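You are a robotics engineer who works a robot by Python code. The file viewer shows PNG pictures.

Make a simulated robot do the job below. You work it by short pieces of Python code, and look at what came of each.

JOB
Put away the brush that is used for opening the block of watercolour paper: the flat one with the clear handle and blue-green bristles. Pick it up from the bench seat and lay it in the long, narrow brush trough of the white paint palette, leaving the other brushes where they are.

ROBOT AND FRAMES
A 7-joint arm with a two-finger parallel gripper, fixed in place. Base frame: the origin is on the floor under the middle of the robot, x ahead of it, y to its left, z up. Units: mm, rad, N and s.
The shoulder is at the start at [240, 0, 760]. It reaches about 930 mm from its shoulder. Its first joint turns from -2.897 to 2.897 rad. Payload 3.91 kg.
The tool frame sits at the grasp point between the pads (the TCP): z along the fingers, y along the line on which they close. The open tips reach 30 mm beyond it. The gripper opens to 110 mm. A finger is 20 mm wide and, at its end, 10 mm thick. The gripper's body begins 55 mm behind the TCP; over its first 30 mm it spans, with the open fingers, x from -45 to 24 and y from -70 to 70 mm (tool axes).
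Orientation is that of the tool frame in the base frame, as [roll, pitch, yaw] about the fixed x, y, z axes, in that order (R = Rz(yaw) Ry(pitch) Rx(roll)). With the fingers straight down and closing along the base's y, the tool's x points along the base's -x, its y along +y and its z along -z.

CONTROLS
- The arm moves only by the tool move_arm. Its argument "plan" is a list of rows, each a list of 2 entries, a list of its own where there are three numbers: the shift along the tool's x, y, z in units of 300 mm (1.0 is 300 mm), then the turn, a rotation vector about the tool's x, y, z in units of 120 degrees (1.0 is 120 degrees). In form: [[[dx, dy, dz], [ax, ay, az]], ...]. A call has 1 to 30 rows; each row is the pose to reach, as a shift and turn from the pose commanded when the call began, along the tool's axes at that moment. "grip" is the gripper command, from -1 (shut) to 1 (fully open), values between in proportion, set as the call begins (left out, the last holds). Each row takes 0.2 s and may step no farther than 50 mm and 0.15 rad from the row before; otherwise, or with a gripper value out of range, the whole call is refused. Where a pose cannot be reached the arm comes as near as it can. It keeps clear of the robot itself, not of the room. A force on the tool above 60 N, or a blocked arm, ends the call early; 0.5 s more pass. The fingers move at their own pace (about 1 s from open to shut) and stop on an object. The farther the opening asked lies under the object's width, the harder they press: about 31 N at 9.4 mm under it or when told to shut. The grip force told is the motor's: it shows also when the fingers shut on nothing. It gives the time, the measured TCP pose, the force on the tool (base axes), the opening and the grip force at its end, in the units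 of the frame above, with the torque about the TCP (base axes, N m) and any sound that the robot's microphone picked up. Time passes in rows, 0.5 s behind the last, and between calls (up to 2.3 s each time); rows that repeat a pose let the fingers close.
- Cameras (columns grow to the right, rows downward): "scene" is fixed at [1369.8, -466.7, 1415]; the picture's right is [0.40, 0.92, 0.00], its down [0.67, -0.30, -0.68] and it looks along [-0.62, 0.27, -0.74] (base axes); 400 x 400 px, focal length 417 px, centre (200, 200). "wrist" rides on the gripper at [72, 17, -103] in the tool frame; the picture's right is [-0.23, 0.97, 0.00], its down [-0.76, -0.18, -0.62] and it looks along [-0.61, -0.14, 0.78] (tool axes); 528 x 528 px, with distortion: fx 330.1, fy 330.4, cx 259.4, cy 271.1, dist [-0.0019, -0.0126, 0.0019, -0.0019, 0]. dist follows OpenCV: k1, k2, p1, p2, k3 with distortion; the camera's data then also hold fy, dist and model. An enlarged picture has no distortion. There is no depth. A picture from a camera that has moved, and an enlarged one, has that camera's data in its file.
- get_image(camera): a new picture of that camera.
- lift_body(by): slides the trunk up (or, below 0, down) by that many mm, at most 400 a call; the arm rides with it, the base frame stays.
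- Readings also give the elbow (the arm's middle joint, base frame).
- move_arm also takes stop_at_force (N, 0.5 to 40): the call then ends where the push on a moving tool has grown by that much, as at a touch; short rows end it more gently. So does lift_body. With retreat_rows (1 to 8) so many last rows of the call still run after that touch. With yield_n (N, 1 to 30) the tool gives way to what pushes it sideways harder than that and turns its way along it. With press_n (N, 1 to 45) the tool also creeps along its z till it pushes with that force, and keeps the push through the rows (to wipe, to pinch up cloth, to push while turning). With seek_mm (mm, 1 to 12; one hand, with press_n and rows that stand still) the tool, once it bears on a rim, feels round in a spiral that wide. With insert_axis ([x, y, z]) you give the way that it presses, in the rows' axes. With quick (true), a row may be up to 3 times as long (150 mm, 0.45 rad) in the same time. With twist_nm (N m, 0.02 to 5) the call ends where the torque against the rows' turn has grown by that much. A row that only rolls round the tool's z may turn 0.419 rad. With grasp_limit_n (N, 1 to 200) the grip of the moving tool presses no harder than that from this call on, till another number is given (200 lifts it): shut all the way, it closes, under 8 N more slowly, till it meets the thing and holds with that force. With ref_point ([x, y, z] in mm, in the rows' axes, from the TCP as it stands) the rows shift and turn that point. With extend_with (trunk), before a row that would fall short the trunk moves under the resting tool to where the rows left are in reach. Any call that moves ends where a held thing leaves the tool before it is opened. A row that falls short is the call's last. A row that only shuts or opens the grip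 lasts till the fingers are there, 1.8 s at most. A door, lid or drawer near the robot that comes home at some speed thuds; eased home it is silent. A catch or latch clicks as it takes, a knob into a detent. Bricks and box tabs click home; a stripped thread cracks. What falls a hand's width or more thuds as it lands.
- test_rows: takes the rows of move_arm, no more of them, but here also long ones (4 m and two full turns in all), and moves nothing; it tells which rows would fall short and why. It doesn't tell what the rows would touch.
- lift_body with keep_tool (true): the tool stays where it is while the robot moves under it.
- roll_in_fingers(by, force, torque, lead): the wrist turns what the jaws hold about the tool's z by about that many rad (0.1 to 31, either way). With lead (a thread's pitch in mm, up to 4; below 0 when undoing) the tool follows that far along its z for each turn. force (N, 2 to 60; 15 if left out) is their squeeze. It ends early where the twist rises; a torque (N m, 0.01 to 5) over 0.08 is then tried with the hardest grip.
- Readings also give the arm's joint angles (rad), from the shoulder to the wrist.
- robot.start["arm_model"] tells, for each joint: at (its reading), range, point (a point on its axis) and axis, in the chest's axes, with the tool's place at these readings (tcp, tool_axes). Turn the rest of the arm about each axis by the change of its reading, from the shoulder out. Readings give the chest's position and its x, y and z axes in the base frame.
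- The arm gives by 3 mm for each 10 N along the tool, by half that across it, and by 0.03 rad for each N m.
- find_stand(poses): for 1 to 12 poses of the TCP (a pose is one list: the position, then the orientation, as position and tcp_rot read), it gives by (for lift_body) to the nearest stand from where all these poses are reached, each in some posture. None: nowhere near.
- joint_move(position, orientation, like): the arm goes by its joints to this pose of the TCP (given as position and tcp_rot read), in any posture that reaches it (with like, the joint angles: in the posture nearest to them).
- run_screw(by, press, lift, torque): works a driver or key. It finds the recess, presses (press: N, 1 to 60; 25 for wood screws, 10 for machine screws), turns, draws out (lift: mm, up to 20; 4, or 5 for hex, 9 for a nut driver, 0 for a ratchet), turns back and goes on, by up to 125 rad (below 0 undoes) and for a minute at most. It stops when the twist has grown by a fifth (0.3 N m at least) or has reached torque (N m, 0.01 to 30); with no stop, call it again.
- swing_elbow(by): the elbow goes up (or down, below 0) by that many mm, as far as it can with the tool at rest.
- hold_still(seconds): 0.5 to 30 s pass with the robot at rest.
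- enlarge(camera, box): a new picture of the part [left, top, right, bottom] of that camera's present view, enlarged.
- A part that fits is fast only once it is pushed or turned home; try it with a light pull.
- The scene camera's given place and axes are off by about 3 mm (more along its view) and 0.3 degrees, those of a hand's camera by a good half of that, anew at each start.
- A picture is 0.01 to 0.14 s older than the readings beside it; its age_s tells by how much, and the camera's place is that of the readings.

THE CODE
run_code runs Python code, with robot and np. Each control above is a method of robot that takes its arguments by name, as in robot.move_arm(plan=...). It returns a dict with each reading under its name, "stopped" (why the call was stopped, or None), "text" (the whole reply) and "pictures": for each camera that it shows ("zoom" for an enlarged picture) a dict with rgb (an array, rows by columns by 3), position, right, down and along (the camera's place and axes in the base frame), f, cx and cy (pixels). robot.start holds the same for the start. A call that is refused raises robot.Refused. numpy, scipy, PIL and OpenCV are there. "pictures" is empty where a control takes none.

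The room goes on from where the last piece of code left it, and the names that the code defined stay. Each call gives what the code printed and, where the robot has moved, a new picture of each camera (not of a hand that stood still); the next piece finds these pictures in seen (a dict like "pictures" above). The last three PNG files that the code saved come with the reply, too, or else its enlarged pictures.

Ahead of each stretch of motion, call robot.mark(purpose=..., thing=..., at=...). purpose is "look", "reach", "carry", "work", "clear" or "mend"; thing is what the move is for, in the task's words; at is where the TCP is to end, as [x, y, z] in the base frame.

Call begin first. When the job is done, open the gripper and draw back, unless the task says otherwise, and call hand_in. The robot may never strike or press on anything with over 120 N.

Request:
begin()

```text
The code runs in /workdir/runs/start0.
time_s: 0.0
position: [596.0, 300.2, 862.9]
tcp_rot: [-3.14, -0.001, -3.139]
force: [0.9, 0.1, -0.4]
ft_torque: [-0.03, -0.02, 0.0]
opening: 110.0
grasp_force: 0.0
joint angles: [0.157, 1.93, -1.096, 1.578, -1.168, 2.011, -1.543]
elbow: [573.6, -23.7, 903.3]
trunk travel left (down, up): [-275.0, 407.0]
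chest position: [140.4, -1.1, 759.5]
chest axes: [[1.0, 0.0004, 0.0], [-0.0004, 1.0, 0.0], [0.0, 0.0, 1.0]]
at 0 s; pictures: scene, wrist
```

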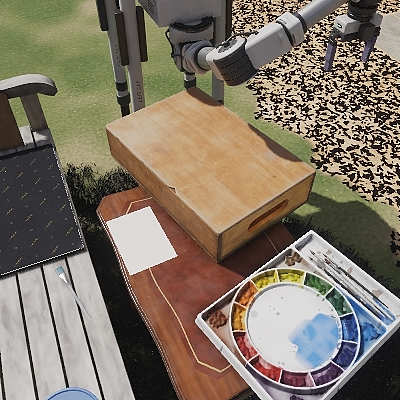

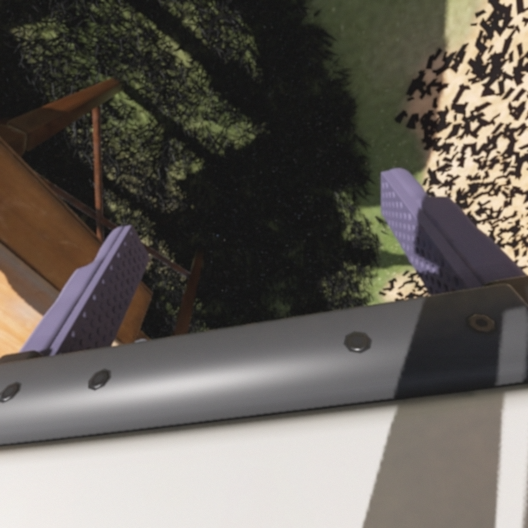

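```python
from PIL import Image
import cv2, json
print({k:v for k,v in robot.start.items() if k not in ('pictures','text')})
for k,p in robot.start['pictures'].items():
    print(k,{a:b for a,b in p.items() if a!='rgb'})
z1=robot.enlarge(camera='scene',box=[20,240,120,340])
z2=robot.enlarge(camera='scene',box=[280,220,400,340])
z3=robot.enlarge(camera='scene',box=[0,130,200,400])
print({a:b for a,b in z1['pictures']['zoom'].items() if a!='rgb'})
```

```text
{'stopped': None, 'time_s': 0.0, 'position': [596.0, 300.2, 862.9], 'tcp_rot': [-3.14, -0.001, -3.139], 'force': [0.9, 0.1, -0.4], 'ft_torque': [-0.03, -0.02, 0.0], 'opening': 110.0, 'grasp_force': 0.0, 'joint angles': [0.157, 1.93, -1.096, 1.578, -1.168, 2.011, -1.543], 'elbow': [573.6, -23.7, 903.3], 'trunk travel left (down, up)': [-275.0, 407.0], 'chest position': [140.4, -1.1, 759.5], 'chest axes': [[1.0, 0.0004, 0.0], [-0.0004, 1.0, 0.0], [0.0, 0.0, 1.0]], 'arm_model': {'at': [0.15795, 1.93033, -1.09554, 1.57848, -1.16728, 2.00992, -1.54252], 'range': [[-2.86234, 2.86234], [-1.15192, 2.16421], [-2.56563, 2.56563], [0.03491, 2.56563], [-2.86234, 2.86234], [-2.00713, 2.00713], [-3.00197, 3.00197]], 'point': [[100.0, 0.0, 100.0], [100.0, 0.0, 0.0], [199.8, -15.9, 38.0], [432.1, -21.1, 141.8], [461.7, 78.2, 203.3], [455.2, 299.6, 307.5], [455.2, 299.6, 237.5]], 'axis': [[0.0, 0.0, -1.0], [-0.1572, -0.9876, 0.0], [0.9244, -0.1472, 0.3519], [-0.3809, -0.4027, 0.8323], [-0.0263, 0.9046, 0.4255], [-0.9996, -0.0292, 0.0002], [-0.0002, 0.0005, -1.0]], 'slides': [False, False, False, False, False, False, False], 'tcp': [455.2, 299.7, 102.5], 'tool_axes': [[-1.0, -0.0009, 0.0002], [-0.0009, 1.0, 0.0005], [-0.0002, 0.0005, -1.0]]}}
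scene {'position': array([1369.8, -466.7, 1415. ]), 'right': array([0.4015, 0.9159, 0.    ]), 'down': array([ 0.6744, -0.2957, -0.6765]), 'along': array([-0.6196,  0.2716, -0.7364]), 'f': 417.3, 'cx': 200.0, 'cy': 200.0, 'age_s': 0.067}
wrist {'position': array([523.6, 316.2, 964.5]), 'right': array([2.252e-01, 9.743e-01, 6.000e-04]), 'down': array([ 0.762 , -0.1765,  0.6231]), 'along': array([ 0.6071, -0.1398, -0.7821]), 'f': 330.1, 'cx': 259.4, 'cy': 271.1, 'fy': 330.4, 'dist': array([-0.0019, -0.0126,  0.0019, -0.0019,  0.    ]), 'model': 'radial', 'age_s': 0.042}
{'position': array([1369.8, -466.7, 1415. ]), 'right': array([0.4015, 0.9159, 0.    ]), 'down': array([ 0.6744, -0.2957, -0.6765]), 'along': array([-0.6196,  0.2716, -0.7364]), 'f': 1669.3, 'cx': 720.0, 'cy': -160.0, 'age_s': 0.067}
at 0 s; pictures: 002_zoom.png, 003_zoom.png, 004_zoom.png
```

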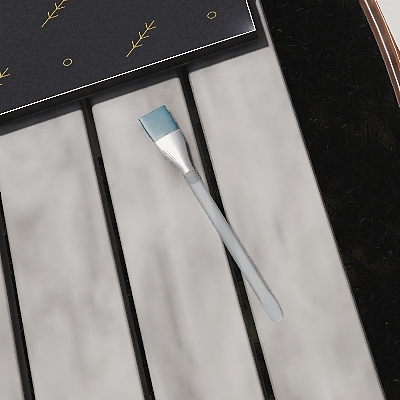

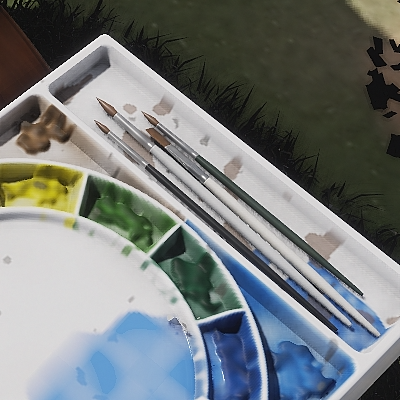

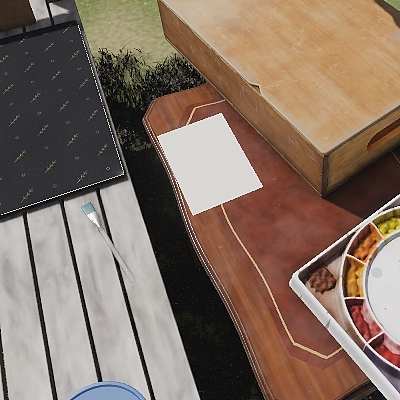

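```python
def mosaic(cam,box,n,name):
    l,t,r,b=box
    w=(r-l)/n; h=(b-t)/n
    rows=[]
    for i in range(n):
        row=[]
        for j in range(n):
            z=robot.enlarge(camera=cam,box=[l+j*w,t+i*h,l+(j+1)*w,t+(i+1)*h])['pictures']['zoom']
            row.append(z['rgb'])
        rows.append(np.hstack(row))
    im=np.vstack(rows)
    Image.fromarray(im).save(name)
    return im
im=mosaic('scene',[0,0,400,400],4,'scene_full.png')
print(im.shape)
im2=mosaic('scene',[280,220,400,340],2,'trough.png')
im3=mosaic('scene',[30,250,110,330],2,'brush.png')
```

```text
(1600, 1600, 3)
at 0 s; pictures: scene_full.png, trough.png, brush.png
```

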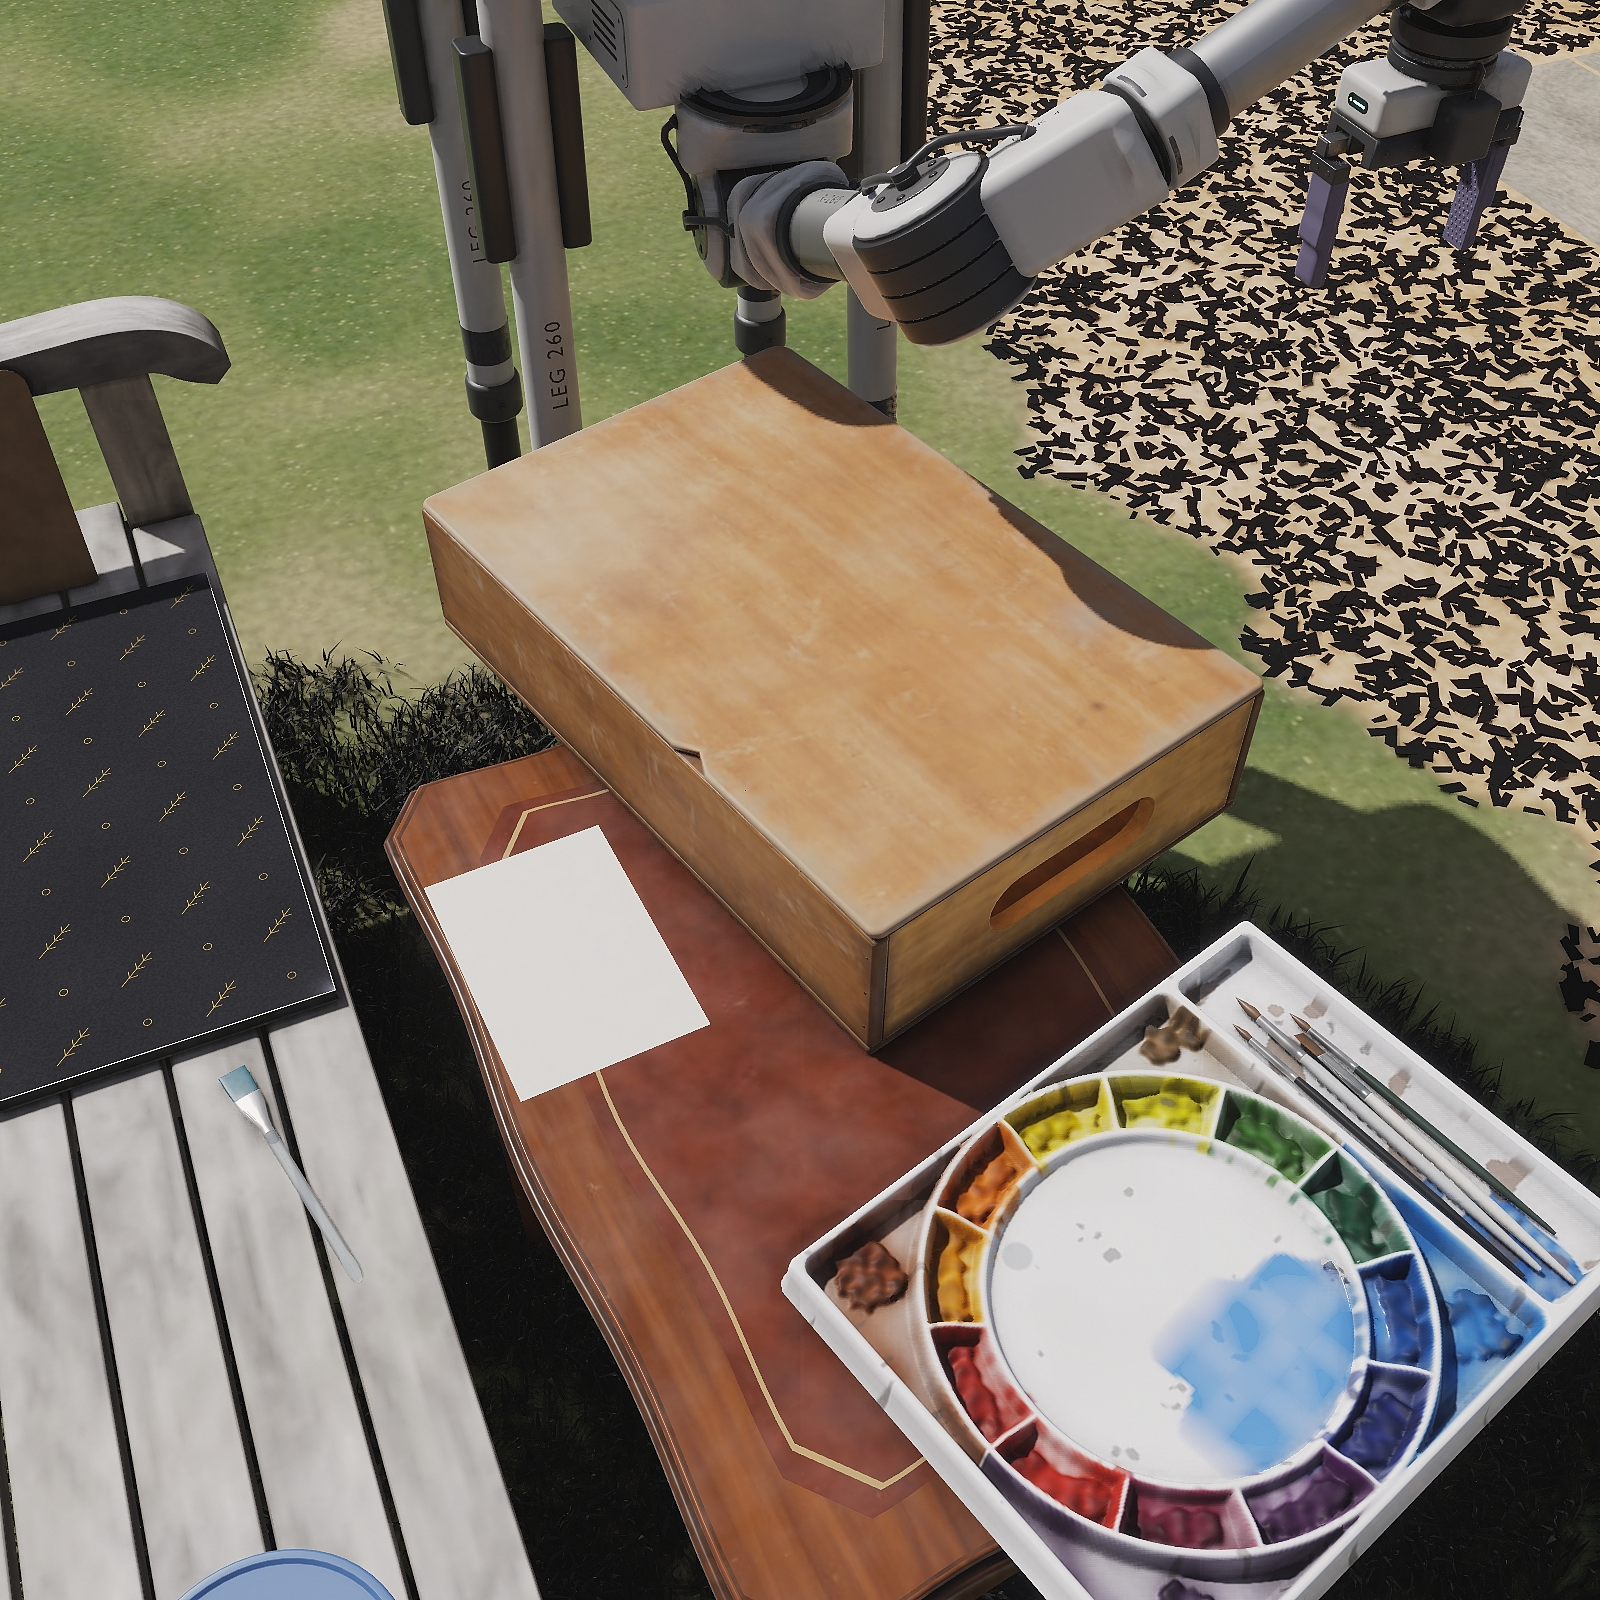

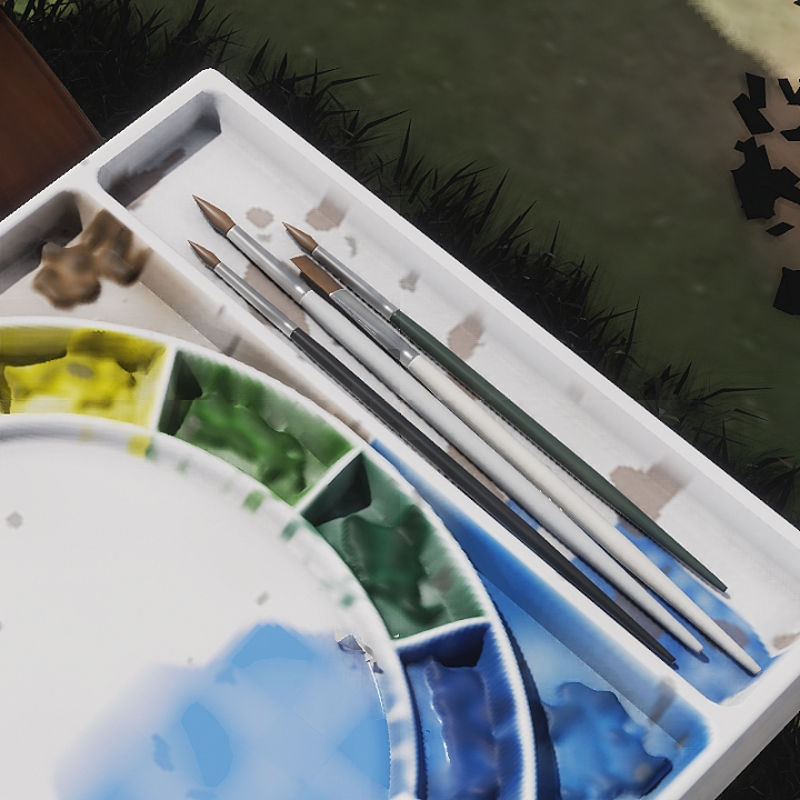

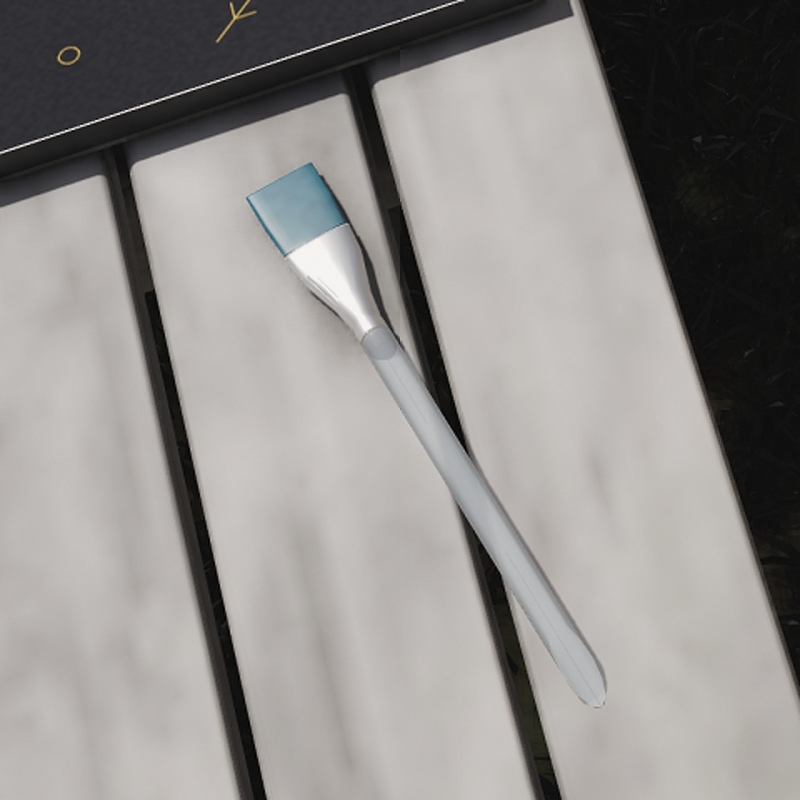

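```python
S=robot.start['pictures']['scene']
def ray(p,u,v):
    if 'dist' in p and p.get('dist') is not None and np.any(np.array(p['dist'])!=0):
        K=np.array([[p['f'],0,p['cx']],[0,p.get('fy',p['f']),p['cy']],[0,0,1]])
        x,y=cv2.undistortPoints(np.array([[[u,v]]],float),K,np.array(p['dist']))[0,0]
    else:
        x=(u-p['cx'])/p['f']; y=(v-p['cy'])/p.get('fy',p['f'])
    d=np.array(p['along'])+x*np.array(p['right'])+y*np.array(p['down'])
    return np.array(p['position'],float),d/np.linalg.norm(d)
def atz(p,u,v,z):
    o,d=ray(p,u,v); return o+d*(z-o[2])/d[2]
def proj(p,X):
    v=np.array(X,float)-p['position']
    x=v@p['right']/(v@p['along']); y=v@p['down']/(v@p['along'])
    if 'dist' in p and p.get('dist') is not None:
        k1,k2,p1,p2,k3=p['dist']; r2=x*x+y*y; s=1+k1*r2+k2*r2*r2+k3*r2**3
        x,y=x*s+2*p1*x*y+p2*(r2+2*x*x), y*s+p1*(r2+2*y*y)+2*p2*x*y
    return np.array([p['cx']+p['f']*x,p['cy']+p.get('fy',p['f'])*y])
def tri(rays):
    A=np.zeros((3,3)); b=np.zeros(3)
    for o,d in rays:
        M=np.eye(3)-np.outer(d,d); A+=M; b+=M@o
    X=np.linalg.solve(A,b)
    return X,[round(float(np.linalg.norm(np.cross(X-o,d))),2) for o,d in rays]
np.set_printoptions(precision=1,suppress=True)
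for z in (400,450,500):
    a=atz(S,30+280/10,250+181/10,z); b=atz(S,30+598/10,250+706/10,z)
    print(z,a,b,np.linalg.norm(a-b))
for z in (450,550,650,700,750,800):
    c=[atz(S,u/4,v/4,z) for u,v in [(1245,922),(785,1275),(1180,985),(1550,1312)]]
    print(z,c,np.linalg.norm(c[0]-c[1]),np.linalg.norm(c[2]-c[3]))
for z in (550,600,650,700,750):
    c=[atz(S,u/4,v/4,z) for u,v in [(425,505),(783,347),(1265,683),(878,938)]]
    print('box',z,c,np.linalg.norm(c[0]-c[1]),np.linalg.norm(c[2]-c[1]))
im=mosaic('wrist',[0,0,528,528],2,'wrist_full.png')
```

```text
400 [ 595.3 -572.6  400. ] [ 791.8 -527.4  400. ] 201.59482032318311
450 [ 633.4 -567.3  450. ] [ 820.2 -524.4  450. ] 191.66404099691815
500 [ 671.6 -562.1  500. ] [ 848.7 -521.4  500. ] 181.73326167065298
450 [array([800.9, 140.1, 450. ]), array([ 921.7, -280.5,  450. ]), array([830.5,  65.3, 450. ]), array([1132.3,  139. ,  450. ])] 437.6456516023501 310.63044767693
550 [array([859.9,  77.2, 550. ]), array([ 968.2, -299.8,  550. ]), array([886.4,  10.2, 550. ]), array([1156.9,   76.2,  550. ])] 392.29377060728774 278.44076397983866
650 [array([918.8,  14.4, 650. ]), array([1014.6, -319.1,  650. ]), array([942.3, -44.9, 650. ]), array([1181.5,   13.4,  650. ])] 346.9418896122257 246.2510802827476
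700 [array([948.3, -17.1, 700. ]), array([1037.8, -328.7,  700. ]), array([970.2, -72.5, 700. ]), array([1193.8,  -17.9,  700. ])] 324.2659491146946 230.156238434202
750 [array([977.8, -48.5, 750. ]), array([1061. , -338.4,  750. ]), array([ 998.2, -100.1,  750. ]), array([1206.1,  -49.3,  750. ])] 301.59000861716345 214.06139658565652
800 [array([1007.2,  -80. ,  800. ]), array([1084.3, -348. ,  800. ]), array([1026.1, -127.6,  800. ]), array([1218.4,  -80.7,  800. ])] 278.9140681196324 197.96655473711078
box 550 [array([ 207.3, -301.1,  550. ]), array([107.5,  69.3, 550. ]), array([673. , 220.6, 550. ]), array([ 774.7, -150.2,  550. ])] 383.5649527403342 585.3936806937568
box 600 [array([ 274.5, -310.7,  600. ]), array([180.5,  38.3, 600. ]), array([713.3, 180.9, 600. ]), array([ 809.1, -168.5,  600. ])] 361.3935681888699 551.5558956825569
box 650 [array([ 341.7, -320.2,  650. ]), array([253.4,   7.3, 650. ]), array([753.5, 141.2, 650. ]), array([ 843.5, -186.7,  650. ])] 339.2221836374054 517.7181106713572
box 700 [array([ 408.9, -329.8,  700. ]), array([326.4, -23.7, 700. ]), array([793.8, 101.4, 700. ]), array([ 877.9, -205. ,  700. ])] 317.05079908594104 483.8803256601575
box 750 [array([ 476.1, -339.4,  750. ]), array([399.4, -54.7, 750. ]), array([834.1,  61.7, 750. ]), array([ 912.3, -223.3,  750. ])] 294.87941453447655 450.0425406489575
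at 0 s; pictures: wrist_full.png
```

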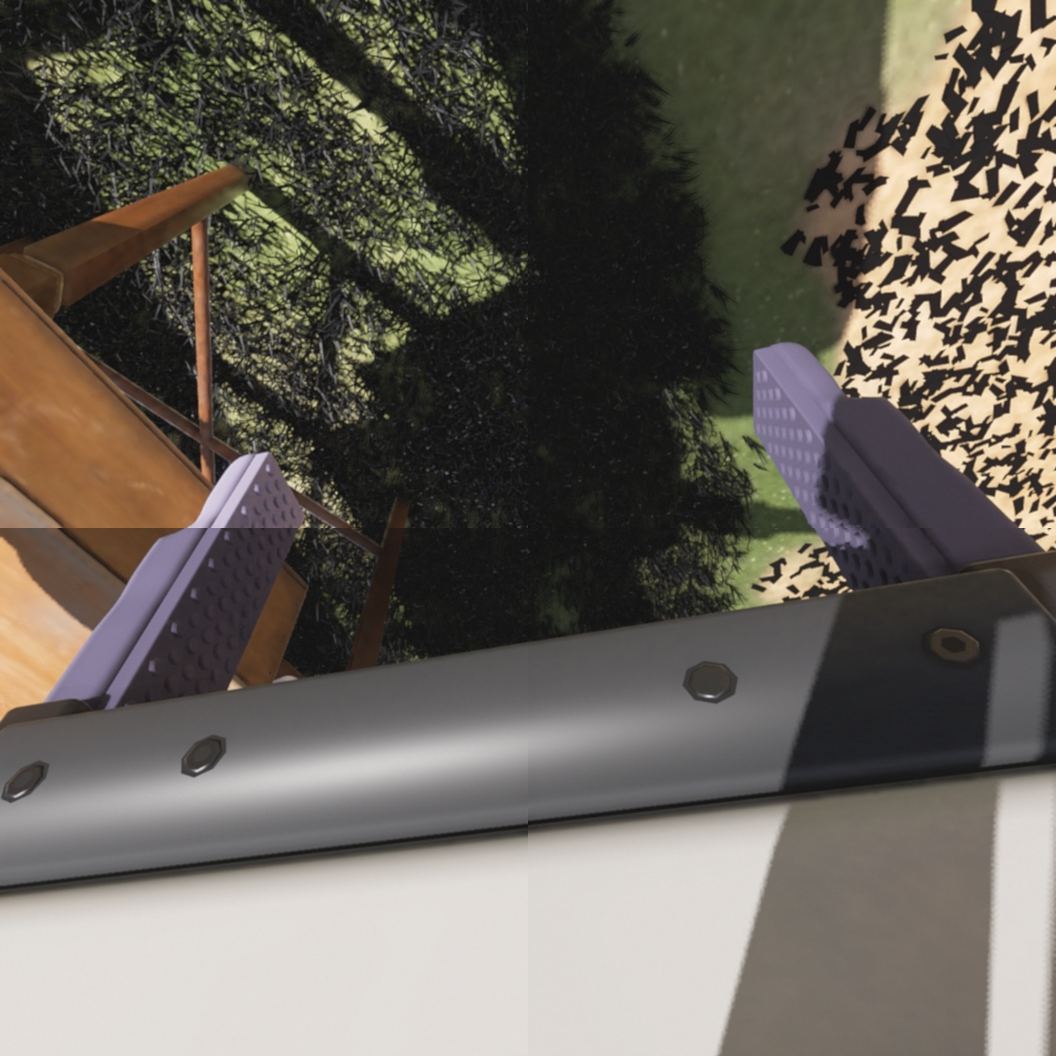

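```python
W0=robot.start['pictures']['wrist']
z=robot.enlarge(camera='wrist',box=[90,270,190,370])['pictures']['zoom']
Image.fromarray(z['rgb']).resize((1056,1056),Image.LANCZOS).save('wz.png')
WZ=z
print({a:b for a,b in z.items() if a!='rgb'}, z['rgb'].shape)
print(tri([ray(S,1232/4,805/4),ray(W0,308/2,583/2)]))
print(tri([ray(S,1245/4,922/4),ray(W0,290/2,677/2)]))
```

```text
{'position': array([523.6, 316.2, 964.5]), 'right': array([0.2, 1. , 0. ]), 'down': array([ 0.8, -0.2,  0.6]), 'along': array([ 0.6, -0.1, -0.8]), 'f': 1744.8, 'cx': 893.7, 'cy': 6.7, 'age_s': 0.042} (528, 528, 3)
(array([805.7,  91.9, 603.4]), [0.67, 0.67])
(array([894.6,  39.2, 609.6]), [0.71, 0.71])
at 0 s; pictures: wz.png
```

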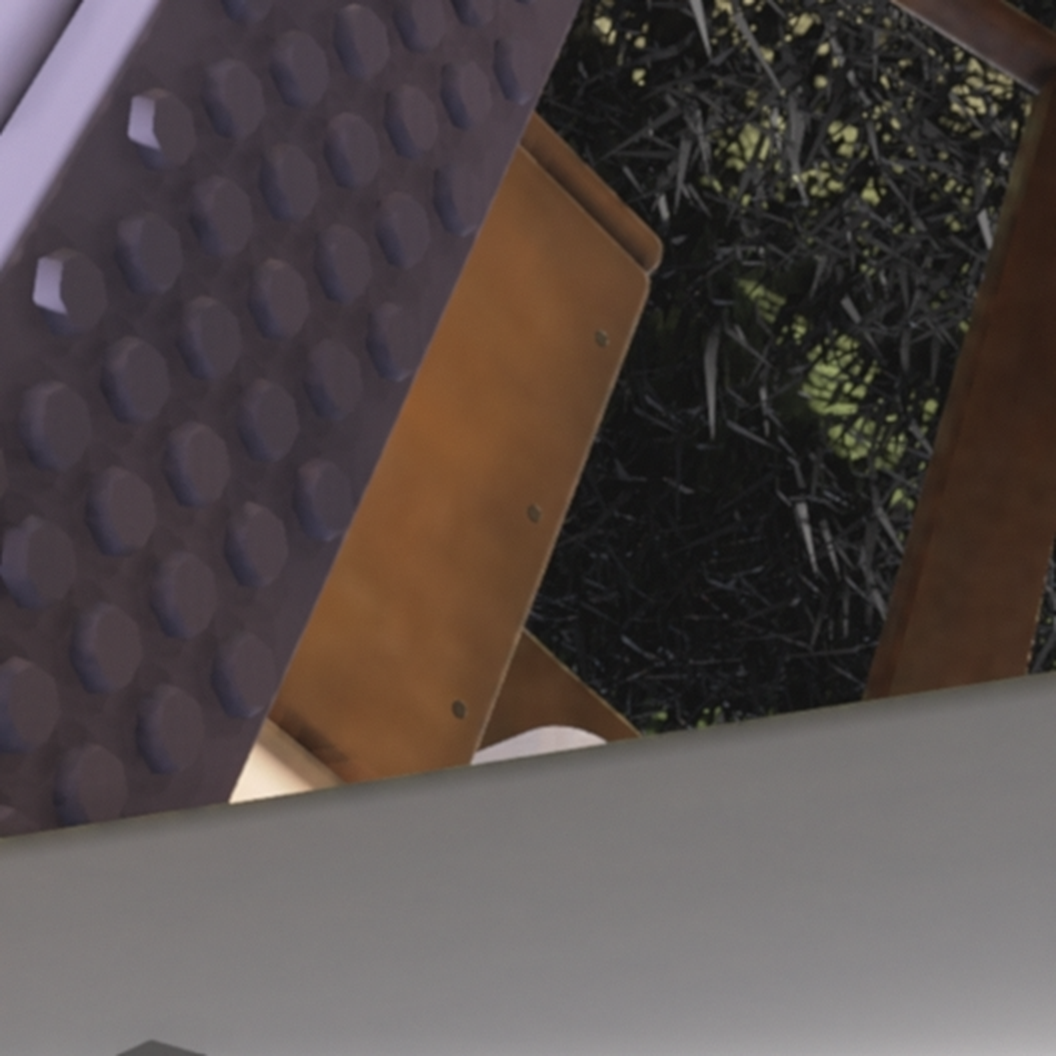

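```python
from scipy.spatial.transform import Rotation as Rot, Slerp
np.set_printoptions(precision=3,suppress=True)
AM=robot.start['arm_model']
def fk(q,chest=np.array([140.4,-1.1,759.5])):
    R=np.eye(3); t=np.zeros(3); pts=[]
    for i in range(7):
        p=np.array(AM['point'][i]); a=np.array(AM['axis'][i]); a=a/np.linalg.norm(a)
        pts.append(R@p+t+chest)
        Ri=Rot.from_rotvec(a*(q[i]-AM['at'][i])).as_matrix()
        t=t+R@(p-Ri@p); R=R@Ri
    return R@np.array(AM['tcp'])+t+chest, R@np.array(AM['tool_axes']).T, pts
def Rtool(tilt,yaw,roll=0):
    th,ps=np.radians(tilt),np.radians(yaw)
    z=np.array([np.sin(th)*np.cos(ps),np.sin(th)*np.sin(ps),-np.cos(th)])
    y=np.array([-np.sin(ps),np.cos(ps),0]); x=np.cross(y,z)
    R=np.c_[x,y,z]
    return Rot.from_rotvec(np.array([np.cos(ps),np.sin(ps),0])*np.radians(roll)).as_matrix()@R
def rpy(R): return Rot.from_matrix(R).as_euler('xyz').tolist()
def Rof(r): return Rot.from_euler('xyz',r).as_matrix()
print(fk(robot.start['joint angles']))
for z in (604,622):
    print(z)
    for n,(u,v) in dict(c_out=(208,68),in_far0=(208,90),in_near0=(98,175),in_near1=(720,705),floor_far0=(220,130),green_tip=(283,222),green_end=(727,592),white_tip=(193,195),white_end=(703,652),blk_tip=(188,240),blk_end=(675,665),flat_tip=(297,260),flat_end=(760,672),far_edge=(800,530),far_in=(800,575)).items():
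        print('  ',n,atz(S,280+u*0.15,220+v*0.15,z).round(1))
for tilt in (0,10,15,20,25,30,35):
    for nm,P in (('bench',[700,-552,480]),('trough',[990,25,635])):
        r=robot.find_stand(poses=[P+rpy(Rtool(tilt,13))])
        print(tilt,nm,r['text'])
```

```text
(array([595.664, 298.699, 861.802]), array([[-1.   , -0.001, -0.   ],
       [-0.001,  1.   , -0.001],
       [ 0.   , -0.001, -1.   ]]), [array([240.4,  -1.1, 859.5]), array([240.4,  -1.1, 759.5]), array([340.227, -16.907, 797.467]), array([572.572, -21.885, 901.177]), array([602.17 ,  77.438, 962.641]), array([ 595.645,  298.855, 1066.802]), array([595.652, 298.768, 996.802])])
604
   c_out [890.9  43.7 604. ]
   in_far0 [899.6  37.9 604. ]
   in_near0 [916.3 -20.2 604. ]
   in_near1 [1166.7   46.6  604. ]
   floor_far0 [916.9  31.4 604. ]
   green_tip [960.1  28.7 604. ]
   green_end [1137.1   74.8  604. ]
   white_tip [937.4   6.1 604. ]
   white_end [1150.5   53.8  604. ]
   blk_tip [953.1  -6.5 604. ]
   blk_end [1150.4   42.8  604. ]
   flat_tip [975.6  23.7 604. ]
   flat_end [1163.    65.5  604. ]
   far_edge [1129.2  111.5  604. ]
   far_in [1141.8  100.3  604. ]
622
   c_out [901.5  32.4 622. ]
   in_far0 [910.   26.7 622. ]
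   in_near0 [926.3 -30.1 622. ]
   in_near1 [1171.2   35.2  622. ]
   floor_far0 [926.9  20.4 622. ]
   green_tip [969.2  17.7 622. ]
   green_end [1142.3   62.8  622. ]
   white_tip [947.   -4.4 622. ]
   white_end [1155.3   42.2  622. ]
   blk_tip [962.4 -16.7 622. ]
   blk_end [1155.3   31.5  622. ]
   flat_tip [984.4  12.8 622. ]
   flat_end [1167.6   53.7  622. ]
   far_edge [1134.5   98.7  622. ]
   far_in [1146.9   87.7  622. ]
0 bench by: None
0 trough by: None
10 bench by: None
10 trough by: None
15 bench by: None
15 trough by: None
20 bench by: None
20 trough by: 0.0
25 bench by: -100.0
25 trough by: 0.0
30 bench by: -100.0
30 trough by: 0.0
35 bench by: -100.0
35 trough by: 0.0
at 0 s; pictures: scene, wrist
```

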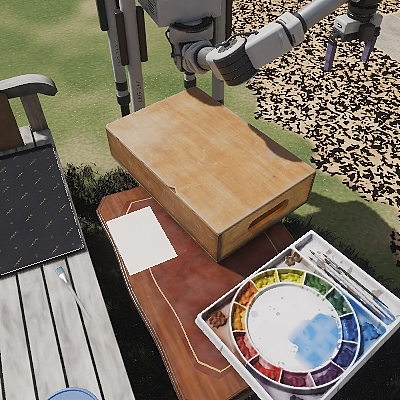

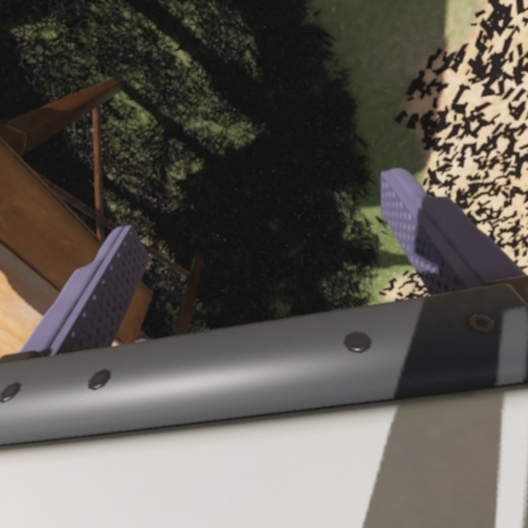

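```python
cur=dict(p=np.array(robot.start['position'],float),R=Rtool(0,0))
cur['R']=Rof(robot.start['tcp_rot'])
def rows_of(poses,p0=None,R0=None):
    p0=cur['p'] if p0 is None else p0; R0=cur['R'] if R0 is None else R0
    return [[(R0.T@(np.array(p)-p0)/300).tolist(),(Rot.from_matrix(R0.T@R).as_rotvec()/np.radians(120)).tolist()] for p,R in poses]
for tilt in (20,25,30,35):
    R=Rtool(tilt,13)
    r=robot.test_rows(plan=rows_of([([720,30,870],R),([690,-400,820],R),([690,-552,620],R),([700,-552,520],R),([700,-552,480],R),([700,-552,450],R)]))
    print(tilt,r['text'])
print(r.keys())
```

```text
20 would fall short: row 2, 3, 4, 5, 6 (row 2: joint 6, 7 at its end (1 is at the shoulder); short by 149.0 mm and 0.0 rad; another posture of the arm reaches the last pose; with extend_with the robot looks for a place from which the rows are in reach)
25 would fall short: row 2, 3, 4, 5, 6 (row 2: joint 7 at its end (1 is at the shoulder); short by 146.0 mm and 0.017 rad; another posture of the arm reaches the last pose; with extend_with the robot looks for a place from which the rows are in reach)
30 would fall short: row 2, 3, 4, 5, 6 (row 2: joint 7 at its end (1 is at the shoulder); short by 146.0 mm and 0.0 rad; another posture of the arm reaches the last pose; with extend_with the robot looks for a place from which the rows are in reach)
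35 would fall short: row 2, 3, 4, 5, 6 (row 2: joint 7 at its end (1 is at the shoulder); short by 146.0 mm and 0.0 rad; another posture of the arm reaches the last pose; with extend_with the robot looks for a place from which the rows are in reach)
dict_keys(['stopped', 'text', 'would fall short', 'pictures'])
at 0 s; pictures: scene, wrist
```

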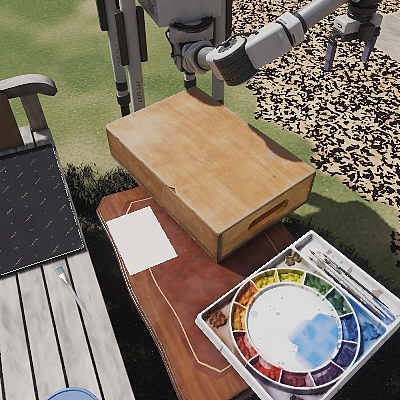

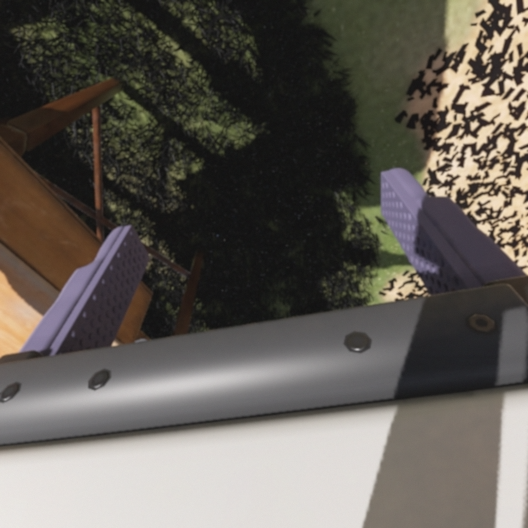

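```python
from scipy.optimize import least_squares
def RF(tilt,yaw,roll=0): return Rtool(tilt,yaw,roll)@np.diag([-1,-1,1])
R_start=cur['R']
def Rmid(s,tilt,yaw):
    # heading of tool x goes 180 -> yaw (clockwise), lean grows
    Rv=RF(0,180+(yaw-180)*s)
    ax=np.array([np.sin(np.radians(yaw)),-np.cos(np.radians(yaw)),0])
    return Rot.from_rotvec(ax*np.radians(tilt)*s).as_matrix()@Rv
print(Rmid(1,25,13)-RF(25,13), Rmid(0,25,13))
for tilt in (15,20,25,30,35):
    R=RF(tilt,13)
    poses=[([620,100,863],Rmid(.25,tilt,13)),([650,-100,863],Rmid(.5,tilt,13)),([670,-300,830],Rmid(.75,tilt,13)),([680,-500,720],R),([690,-552,620],R),([700,-552,520],R),([700,-552,480],R),([700,-552,450],R)]
    r=robot.test_rows(plan=rows_of(poses))
    print(tilt,r['text'])
    poses=poses[:4]+[([750,-400,800],R),([900,-150,800],R),([990,25,720],R),([990,25,635],R),([1010,25,635],R)]
    r=robot.test_rows(plan=rows_of(poses))
    print(tilt,'trough',r['text'])
```

```text
[[ 0.  0. -0.]
 [ 0.  0.  0.]
 [-0. -0. -0.]] [[-1.  0.  0.]
 [ 0.  1.  0.]
 [ 0.  0. -1.]]
15 every row is in reach
15 trough every row is in reach
20 every row is in reach
20 trough every row is in reach
25 every row is in reach
25 trough every row is in reach
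30 every row is in reach
30 trough every row is in reach
35 every row is in reach
35 trough every row is in reach
at 0 s; pictures: scene, wrist
```

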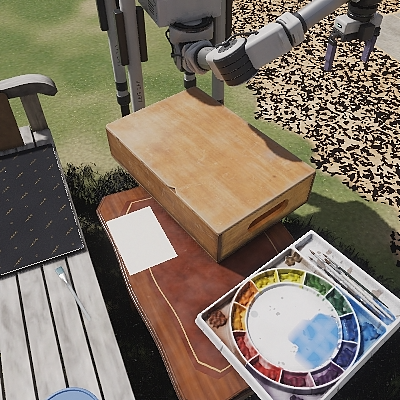

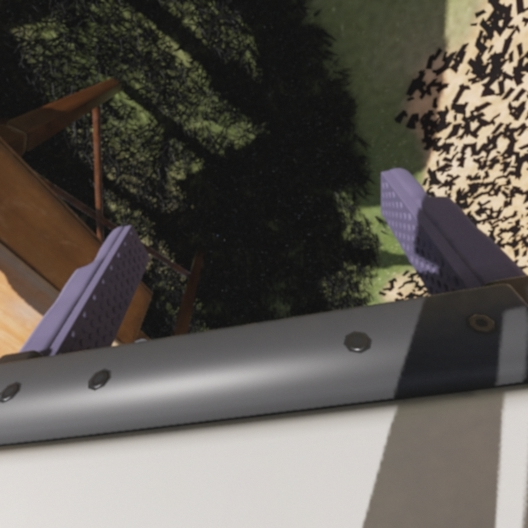

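```python
lo=np.array([r[0] for r in AM['range']]); hi=np.array([r[1] for r in AM['range']])
CH=np.array([140.4,-1.1,759.5])
def swivel(pts):
    s,e,w=pts[1],pts[3],pts[5]
    u=(w-s)/np.linalg.norm(w-s); up=np.array([0,0,1.])-u*u[2]; up/=np.linalg.norm(up); rt=np.cross(u,up)
    return np.degrees(np.arctan2((e-s)@rt,(e-s)@up))
def ik(P,R,sw,q0,ch=CH):
    def f(q):
        p,Rr,pts=fk(q,ch)
        return np.r_[p-P,200*Rot.from_matrix(R.T@Rr).as_rotvec(),0.5*(swivel(pts)-sw)]
    s=least_squares(f,np.clip(q0,lo+1e-3,hi-1e-3),bounds=(lo,hi))
    return s.x,np.abs(s.fun).max()
BZ=712
bc=[atz(S,u/4,v/4,BZ) for u,v in [(425,505),(783,347),(1265,683),(878,938)]]
print(bc)
def dbox(X):
    o=bc[0]; a=bc[3]-o; b=bc[1]-o; la,lb=np.linalg.norm(a),np.linalg.norm(b); a=a/la;b=b/lb
    v=X-o; d=[max(0,-v@a,v@a-la),max(0,-v@b,v@b-lb),max(0,v[2],-v[2]-112)]
    return np.linalg.norm(d)
def clear(q,ch=CH):
    p,R,pts=fk(q,ch)
    seg=lambda a,b:min(dbox(a+(b-a)*t) for t in np.linspace(0,1,30))
    return dict(up=round(seg(pts[2],pts[3])),elb=round(dbox(pts[3])),fore=round(seg(pts[3],pts[5])),hand=round(seg(pts[5],p+30*R[:,2])))
q0=np.array(robot.start['joint angles']); print('start swivel',swivel(fk(q0)[2]),clear(q0))
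for dz in (0,60):
  for sw in (0,20,40,60,90):
    ch=CH+[0,0,dz]
    q,e=ik(np.array([700,-552,481.]),RF(25,13),sw,[1,1.7,-.3,.8,0,1,1.2],ch)
    q2,e2=ik(np.array([1002,45,636.]),RF(25,14),sw,[0,1.7,-.3,.8,0,1,0],ch)
    print(dz,sw,q,round(e,2),clear(q,ch),'|',q2,round(e2,2),clear(q2,ch))
```

```text
[array([ 425.021, -332.11 ,  712.   ]), array([343.909, -31.118, 712.   ]), array([803.485,  91.914, 712.   ]), array([ 886.171, -209.438,  712.   ])]
start swivel 93.56874047843327 {'up': 87, 'elb': 189, 'fore': 189, 'hand': 280}
0 0 [ 1.209  1.782 -2.566  0.819 -0.178  0.895 -1.229] 16.25 {'up': 101, 'elb': 101, 'fore': 80, 'hand': 280} | [ 0.201  2.046 -2.566  0.891 -0.54   0.836  0.018] 14.55 {'up': 98, 'elb': 186, 'fore': 126, 'hand': 128}
0 20 [ 1.209  1.781 -2.566  0.817 -0.178  0.896 -1.23 ] 6.25 {'up': 100, 'elb': 101, 'fore': 80, 'hand': 281} | [ 0.2    2.044 -2.566  0.887 -0.539  0.839  0.017] 4.56 {'up': 98, 'elb': 185, 'fore': 126, 'hand': 129}
0 40 [ 1.251  1.749 -2.438  0.815 -0.337  0.911 -1.166] 0.0 {'up': 98, 'elb': 98, 'fore': 77, 'hand': 281} | [ 0.269  1.992 -2.364  0.885 -0.765  0.89   0.1  ] 0.0 {'up': 92, 'elb': 172, 'fore': 124, 'hand': 129}
0 60 [ 1.34   1.644 -2.105  0.815 -0.743  0.982 -1.021] 0.0 {'up': 92, 'elb': 92, 'fore': 70, 'hand': 281} | [ 0.361  1.871 -2.015  0.885 -1.142  1.011  0.206] 0.0 {'up': 80, 'elb': 140, 'fore': 117, 'hand': 129}
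0 90 [ 1.4    1.447 -1.624  0.815 -1.285  1.157 -0.897] 0.0 {'up': 90, 'elb': 90, 'fore': 67, 'hand': 281} | [ 0.407  1.654 -1.531  0.884 -1.637  1.23   0.25 ] 0.0 {'up': 57, 'elb': 79, 'fore': 79, 'hand': 129}
60 0 [ 1.185  1.649 -2.566  0.712 -0.191  0.872 -1.269] 16.9 {'up': 110, 'elb': 110, 'fore': 89, 'hand': 281} | [ 0.205  1.965 -2.566  0.913 -0.596  0.746  0.047] 15.09 {'up': 149, 'elb': 218, 'fore': 132, 'hand': 128}
60 20 [ 1.184  1.649 -2.566  0.711 -0.191  0.872 -1.27 ] 6.9 {'up': 110, 'elb': 110, 'fore': 89, 'hand': 281} | [ 0.204  1.963 -2.566  0.909 -0.595  0.749  0.046] 5.1 {'up': 149, 'elb': 218, 'fore': 132, 'hand': 129}
60 40 [ 1.215  1.626 -2.462  0.71  -0.322  0.882 -1.222] 0.0 {'up': 107, 'elb': 107, 'fore': 85, 'hand': 281} | [ 0.267  1.917 -2.389  0.908 -0.807  0.798  0.127] 0.0 {'up': 144, 'elb': 205, 'fore': 130, 'hand': 129}
60 60 [ 1.295  1.536 -2.134  0.71  -0.731  0.943 -1.09 ] 0.0 {'up': 96, 'elb': 96, 'fore': 74, 'hand': 281} | [ 0.363  1.795 -2.048  0.907 -1.192  0.926  0.235] 0.0 {'up': 132, 'elb': 172, 'fore': 124, 'hand': 129}
60 90 [ 1.352  1.365 -1.648  0.71  -1.283  1.096 -0.977] 0.0 {'up': 79, 'elb': 79, 'fore': 56, 'hand': 281} | [ 0.417  1.574 -1.569  0.907 -1.683  1.152  0.27 ] 0.0 {'up': 108, 'elb': 109, 'fore': 109, 'hand': 129}
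at 0 s; pictures: none, as the robot has not moved
```

```python
def clear2(q,ch=CH):
    p,R,pts=fk(q,ch)
    seg=lambda a,b:min(dbox(a+(b-a)*t) for t in np.linspace(0,1,40))
    u=(pts[2]-pts[1]); u/=np.linalg.norm(u); f=pts[4]-pts[5]; f/=np.linalg.norm(f)
    return dict(up=round(seg(pts[1]+100*u,pts[1]+360*u)),elb=round(dbox(pts[3])),foreThick=round(seg(pts[5]+360*f,pts[5]+200*f)),foreThin=round(seg(pts[5]+200*f,pts[5])),hand=round(seg(pts[5],p+30*R[:,2])))
for zb in (400,450,500):
    a=atz(S,30+280/10,250+181/10,zb+5); b=atz(S,30+598/10,250+706/10,zb+5); G=a+(b-a)*0.40; G[2]=zb+31
    for tilt in (20,25,30):
      for dz in (0,50):
        ch=CH+[0,0,dz]
        q,e=ik(G,RF(tilt,13),38,[1,1.7,-2.4,.8,0,1,-1.2],ch)
        print(zb,tilt,dz,G.round(),q,round(e,2),clear2(q,ch))
H=np.array([690,-520,700.])
qH,e=ik(H,RF(25,13),40,[1,1.7,-2.4,.8,0,1,-1.2]); print(qH,e)
for s in np.linspace(0,1,11):
    q=q0+(qH-q0)*s; p,R,pts=fk(q); print(round(s,1),p.round(),R[:,2],pts[3].round(),clear2(q))
```

```text
400 20 0 [ 677. -554.  431.] [ 1.238  1.689 -2.488  0.795 -0.395  0.894 -1.152] 0.0 {'up': 105, 'elb': 77, 'foreThick': 86, 'foreThin': 132, 'hand': 277}
400 20 50 [ 677. -554.  431.] [ 1.201  1.573 -2.506  0.675 -0.379  0.883 -1.202] 0.0 {'up': 112, 'elb': 77, 'foreThick': 86, 'foreThin': 130, 'hand': 277}
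400 25 0 [ 677. -554.  431.] [ 1.272  1.692 -2.49   0.831 -0.29   0.843 -1.241] 0.0 {'up': 107, 'elb': 86, 'foreThick': 92, 'foreThin': 132, 'hand': 277}
400 25 50 [ 677. -554.  431.] [ 1.235  1.577 -2.508  0.713 -0.27   0.835 -1.294] 0.0 {'up': 120, 'elb': 84, 'foreThick': 91, 'foreThin': 131, 'hand': 277}
400 30 0 [ 677. -554.  431.] [ 1.302  1.69  -2.492  0.857 -0.173  0.804 -1.344] 0.0 {'up': 110, 'elb': 93, 'foreThick': 97, 'foreThin': 133, 'hand': 276}
400 30 50 [ 677. -554.  431.] [ 1.265  1.574 -2.511  0.738 -0.151  0.802 -1.4  ] 0.0 {'up': 125, 'elb': 90, 'foreThick': 94, 'foreThin': 131, 'hand': 276}
450 20 0 [ 712. -550.  481.] [ 1.172  1.732 -2.474  0.72  -0.388  0.986 -1.102] 0.0 {'up': 102, 'elb': 81, 'foreThick': 95, 'foreThin': 136, 'hand': 282}
450 20 50 [ 712. -550.  481.] [ 1.142  1.627 -2.491  0.627 -0.379  0.962 -1.143] 0.0 {'up': 122, 'elb': 90, 'foreThick': 103, 'foreThin': 137, 'hand': 282}
450 25 0 [ 712. -550.  481.] [ 1.211  1.742 -2.474  0.773 -0.293  0.921 -1.174] 0.0 {'up': 106, 'elb': 89, 'foreThick': 99, 'foreThin': 136, 'hand': 282}
450 25 50 [ 712. -550.  481.] [ 1.182  1.638 -2.493  0.684 -0.281  0.899 -1.219] 0.0 {'up': 130, 'elb': 97, 'foreThick': 106, 'foreThin': 138, 'hand': 282}
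450 30 0 [ 712. -550.  481.] [ 1.245  1.746 -2.475  0.814 -0.187  0.869 -1.262] 0.0 {'up': 108, 'elb': 96, 'foreThick': 102, 'foreThin': 136, 'hand': 281}
450 30 50 [ 712. -550.  481.] [ 1.215  1.642 -2.495  0.725 -0.171  0.85  -1.311] 0.0 {'up': 134, 'elb': 102, 'foreThick': 108, 'foreThin': 139, 'hand': 281}
500 20 0 [ 746. -545.  531.] [ 1.082  1.741 -2.468  0.561 -0.375  1.115 -1.071] 0.0 {'up': 94, 'elb': 81, 'foreThick': 101, 'foreThin': 141, 'hand': 287}
500 20 50 [ 746. -545.  531.] [ 1.058  1.644 -2.482  0.489 -0.37   1.082 -1.106] 0.0 {'up': 120, 'elb': 96, 'foreThick': 112, 'foreThin': 145, 'hand': 287}
500 25 0 [ 746. -545.  531.] [ 1.131  1.765 -2.465  0.648 -0.291  1.032 -1.122] 0.0 {'up': 101, 'elb': 90, 'foreThick': 108, 'foreThin': 144, 'hand': 286}
500 25 50 [ 746. -545.  531.] [ 1.109  1.671 -2.481  0.585 -0.283  0.997 -1.161] 0.0 {'up': 129, 'elb': 106, 'foreThick': 121, 'foreThin': 149, 'hand': 286}
500 30 0 [ 746. -545.  531.] [ 1.172  1.778 -2.463  0.714 -0.196  0.962 -1.191] 0.0 {'up': 105, 'elb': 97, 'foreThick': 112, 'foreThin': 145, 'hand': 286}
500 30 50 [ 746. -545.  531.] [ 1.15   1.685 -2.481  0.652 -0.185  0.93  -1.235] 0.0 {'up': 134, 'elb': 112, 'foreThick': 124, 'foreThin': 150, 'hand': 286}
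[ 1.355  2.134 -2.299  1.021 -0.329  1.107 -0.999] 9.094947017729282e-13
0.0 [596. 299. 862.] [-0.    -0.001 -1.   ] [573. -22. 901.] {'up': 85, 'elb': 189, 'foreThick': 202, 'foreThin': 280, 'hand': 280}
0.1 [642. 265. 835.] [-0.093  0.013 -0.996] [567. -59. 904.] {'up': 86, 'elb': 192, 'foreThick': 205, 'foreThin': 261, 'hand': 230}
0.2 [688. 221. 809.] [-0.165  0.062 -0.984] [557. -96. 907.] {'up': 89, 'elb': 195, 'foreThick': 208, 'foreThin': 249, 'hand': 171}
0.3 [731. 165. 785.] [-0.204  0.137 -0.969] [ 542. -132.  910.] {'up': 93, 'elb': 198, 'foreThick': 212, 'foreThin': 238, 'hand': 104}
0.4 [769.  96. 763.] [-0.199  0.224 -0.954] [ 523. -166.  913.] {'up': 97, 'elb': 201, 'foreThick': 216, 'foreThin': 229, 'hand': 30}
0.5 [798.  15. 743.] [-0.148  0.305 -0.941] [ 500. -198.  916.] {'up': 103, 'elb': 204, 'foreThick': 220, 'foreThin': 221, 'hand': 2}
0.6 [816. -79. 725.] [-0.057  0.361 -0.931] [ 474. -227.  919.] {'up': 109, 'elb': 207, 'foreThick': 215, 'foreThin': 204, 'hand': 0}
0.7 [ 817. -183.  711.] [ 0.065  0.375 -0.925] [ 443. -253.  922.] {'up': 116, 'elb': 210, 'foreThick': 211, 'foreThin': 191, 'hand': 0}
0.8 [ 799. -294.  702.] [ 0.198  0.336 -0.921] [ 409. -275.  925.] {'up': 124, 'elb': 213, 'foreThick': 212, 'foreThin': 208, 'hand': 53}
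0.9 [ 757. -409.  698.] [ 0.321  0.241 -0.916] [ 373. -293.  928.] {'up': 132, 'elb': 220, 'foreThick': 221, 'foreThin': 221, 'hand': 156}
1.0 [ 690. -520.  700.] [ 0.412  0.095 -0.906] [ 334. -305.  932.] {'up': 140, 'elb': 234, 'foreThick': 231, 'foreThin': 233, 'hand': 250}
at 0 s; pictures: none, as the robot has not moved
```

```python
for sw in (35,50,65,80,95,110):
  for dz in (0,50):
    ch=CH+[0,0,dz]
    q,e=ik(np.array([712,-550,481.]),RF(27,13),sw,[1,1.7,-2.4,.8,0,1,-1.2],ch)
    q2,e2=ik(np.array([1002,45,636.]),RF(27,14),sw,[0,1.7,-2.3,.8,0,1,0],ch)
    print(sw,dz,clear2(q,ch),'|',clear2(q2,ch))
z=robot.enlarge(camera='scene',box=[160,0,320,160])['pictures']['zoom']
im=cv2.resize(z['rgb'],(1200,1200),interpolation=cv2.INTER_CUBIC)
p,R,pts=fk(q0); ax=np.array(AM['axis'][3])
def dot(im,z,X,c,k=3,r=4): 
    u=(proj(z,X)*k).astype(int); cv2.circle(im,tuple(int(a) for a in u),r,c,-1)
for t in range(-60,61,20): dot(im,z,pts[3]+ax*t,(255,0,0))
e1=np.cross(ax,[0,0,1]); e1/=np.linalg.norm(e1); e2=np.cross(ax,e1)
for t in (-45,45):
  for a in np.linspace(0,6.28,40): dot(im,z,pts[3]+ax*t+50*(np.cos(a)*e1+np.sin(a)*e2),(0,255,0),r=2)
f=pts[4]-pts[5]; f/=np.linalg.norm(f)
for t in range(0,380,20): dot(im,z,pts[5]+f*t,(0,0,255))
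u=pts[2]-pts[1]; u/=np.linalg.norm(u)
for t in range(0,380,20): dot(im,z,pts[1]+u*t,(255,255,0))
Image.fromarray(im).save('elbow.png')
```

```text
35 0 {'up': 106, 'elb': 92, 'foreThick': 101, 'foreThin': 136, 'hand': 282} | {'up': 94, 'elb': 184, 'foreThick': 165, 'foreThin': 127, 'hand': 124}
35 50 {'up': 132, 'elb': 100, 'foreThick': 108, 'foreThin': 139, 'hand': 282} | {'up': 137, 'elb': 212, 'foreThick': 180, 'foreThin': 130, 'hand': 124}
50 0 {'up': 108, 'elb': 87, 'foreThick': 96, 'foreThin': 136, 'hand': 282} | {'up': 86, 'elb': 161, 'foreThick': 149, 'foreThin': 122, 'hand': 124}
50 50 {'up': 126, 'elb': 92, 'foreThick': 100, 'foreThin': 137, 'hand': 282} | {'up': 129, 'elb': 188, 'foreThick': 163, 'foreThin': 126, 'hand': 124}
65 0 {'up': 108, 'elb': 83, 'foreThick': 92, 'foreThin': 135, 'hand': 282} | {'up': 76, 'elb': 132, 'foreThick': 129, 'foreThin': 116, 'hand': 124}
65 50 {'up': 118, 'elb': 84, 'foreThick': 91, 'foreThin': 134, 'hand': 282} | {'up': 119, 'elb': 159, 'foreThick': 143, 'foreThin': 121, 'hand': 124}
80 0 {'up': 107, 'elb': 82, 'foreThick': 91, 'foreThin': 134, 'hand': 282} | {'up': 65, 'elb': 100, 'foreThick': 106, 'foreThin': 107, 'hand': 124}
80 50 {'up': 110, 'elb': 76, 'foreThick': 84, 'foreThin': 131, 'hand': 282} | {'up': 108, 'elb': 125, 'foreThick': 120, 'foreThin': 112, 'hand': 124}
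95 0 {'up': 105, 'elb': 82, 'foreThick': 90, 'foreThin': 132, 'hand': 282} | {'up': 52, 'elb': 66, 'foreThick': 64, 'foreThin': 83, 'hand': 124}
95 50 {'up': 104, 'elb': 70, 'foreThick': 77, 'foreThin': 128, 'hand': 282} | {'up': 87, 'elb': 90, 'foreThick': 88, 'foreThin': 96, 'hand': 124}
110 0 {'up': 101, 'elb': 78, 'foreThick': 82, 'foreThin': 128, 'hand': 282} | {'up': 20, 'elb': 32, 'foreThick': 23, 'foreThin': 60, 'hand': 124}
110 50 {'up': 98, 'elb': 64, 'foreThick': 70, 'foreThin': 123, 'hand': 282} | {'up': 45, 'elb': 56, 'foreThick': 46, 'foreThin': 73, 'hand': 124}
at 0 s; pictures: elbow.png
```

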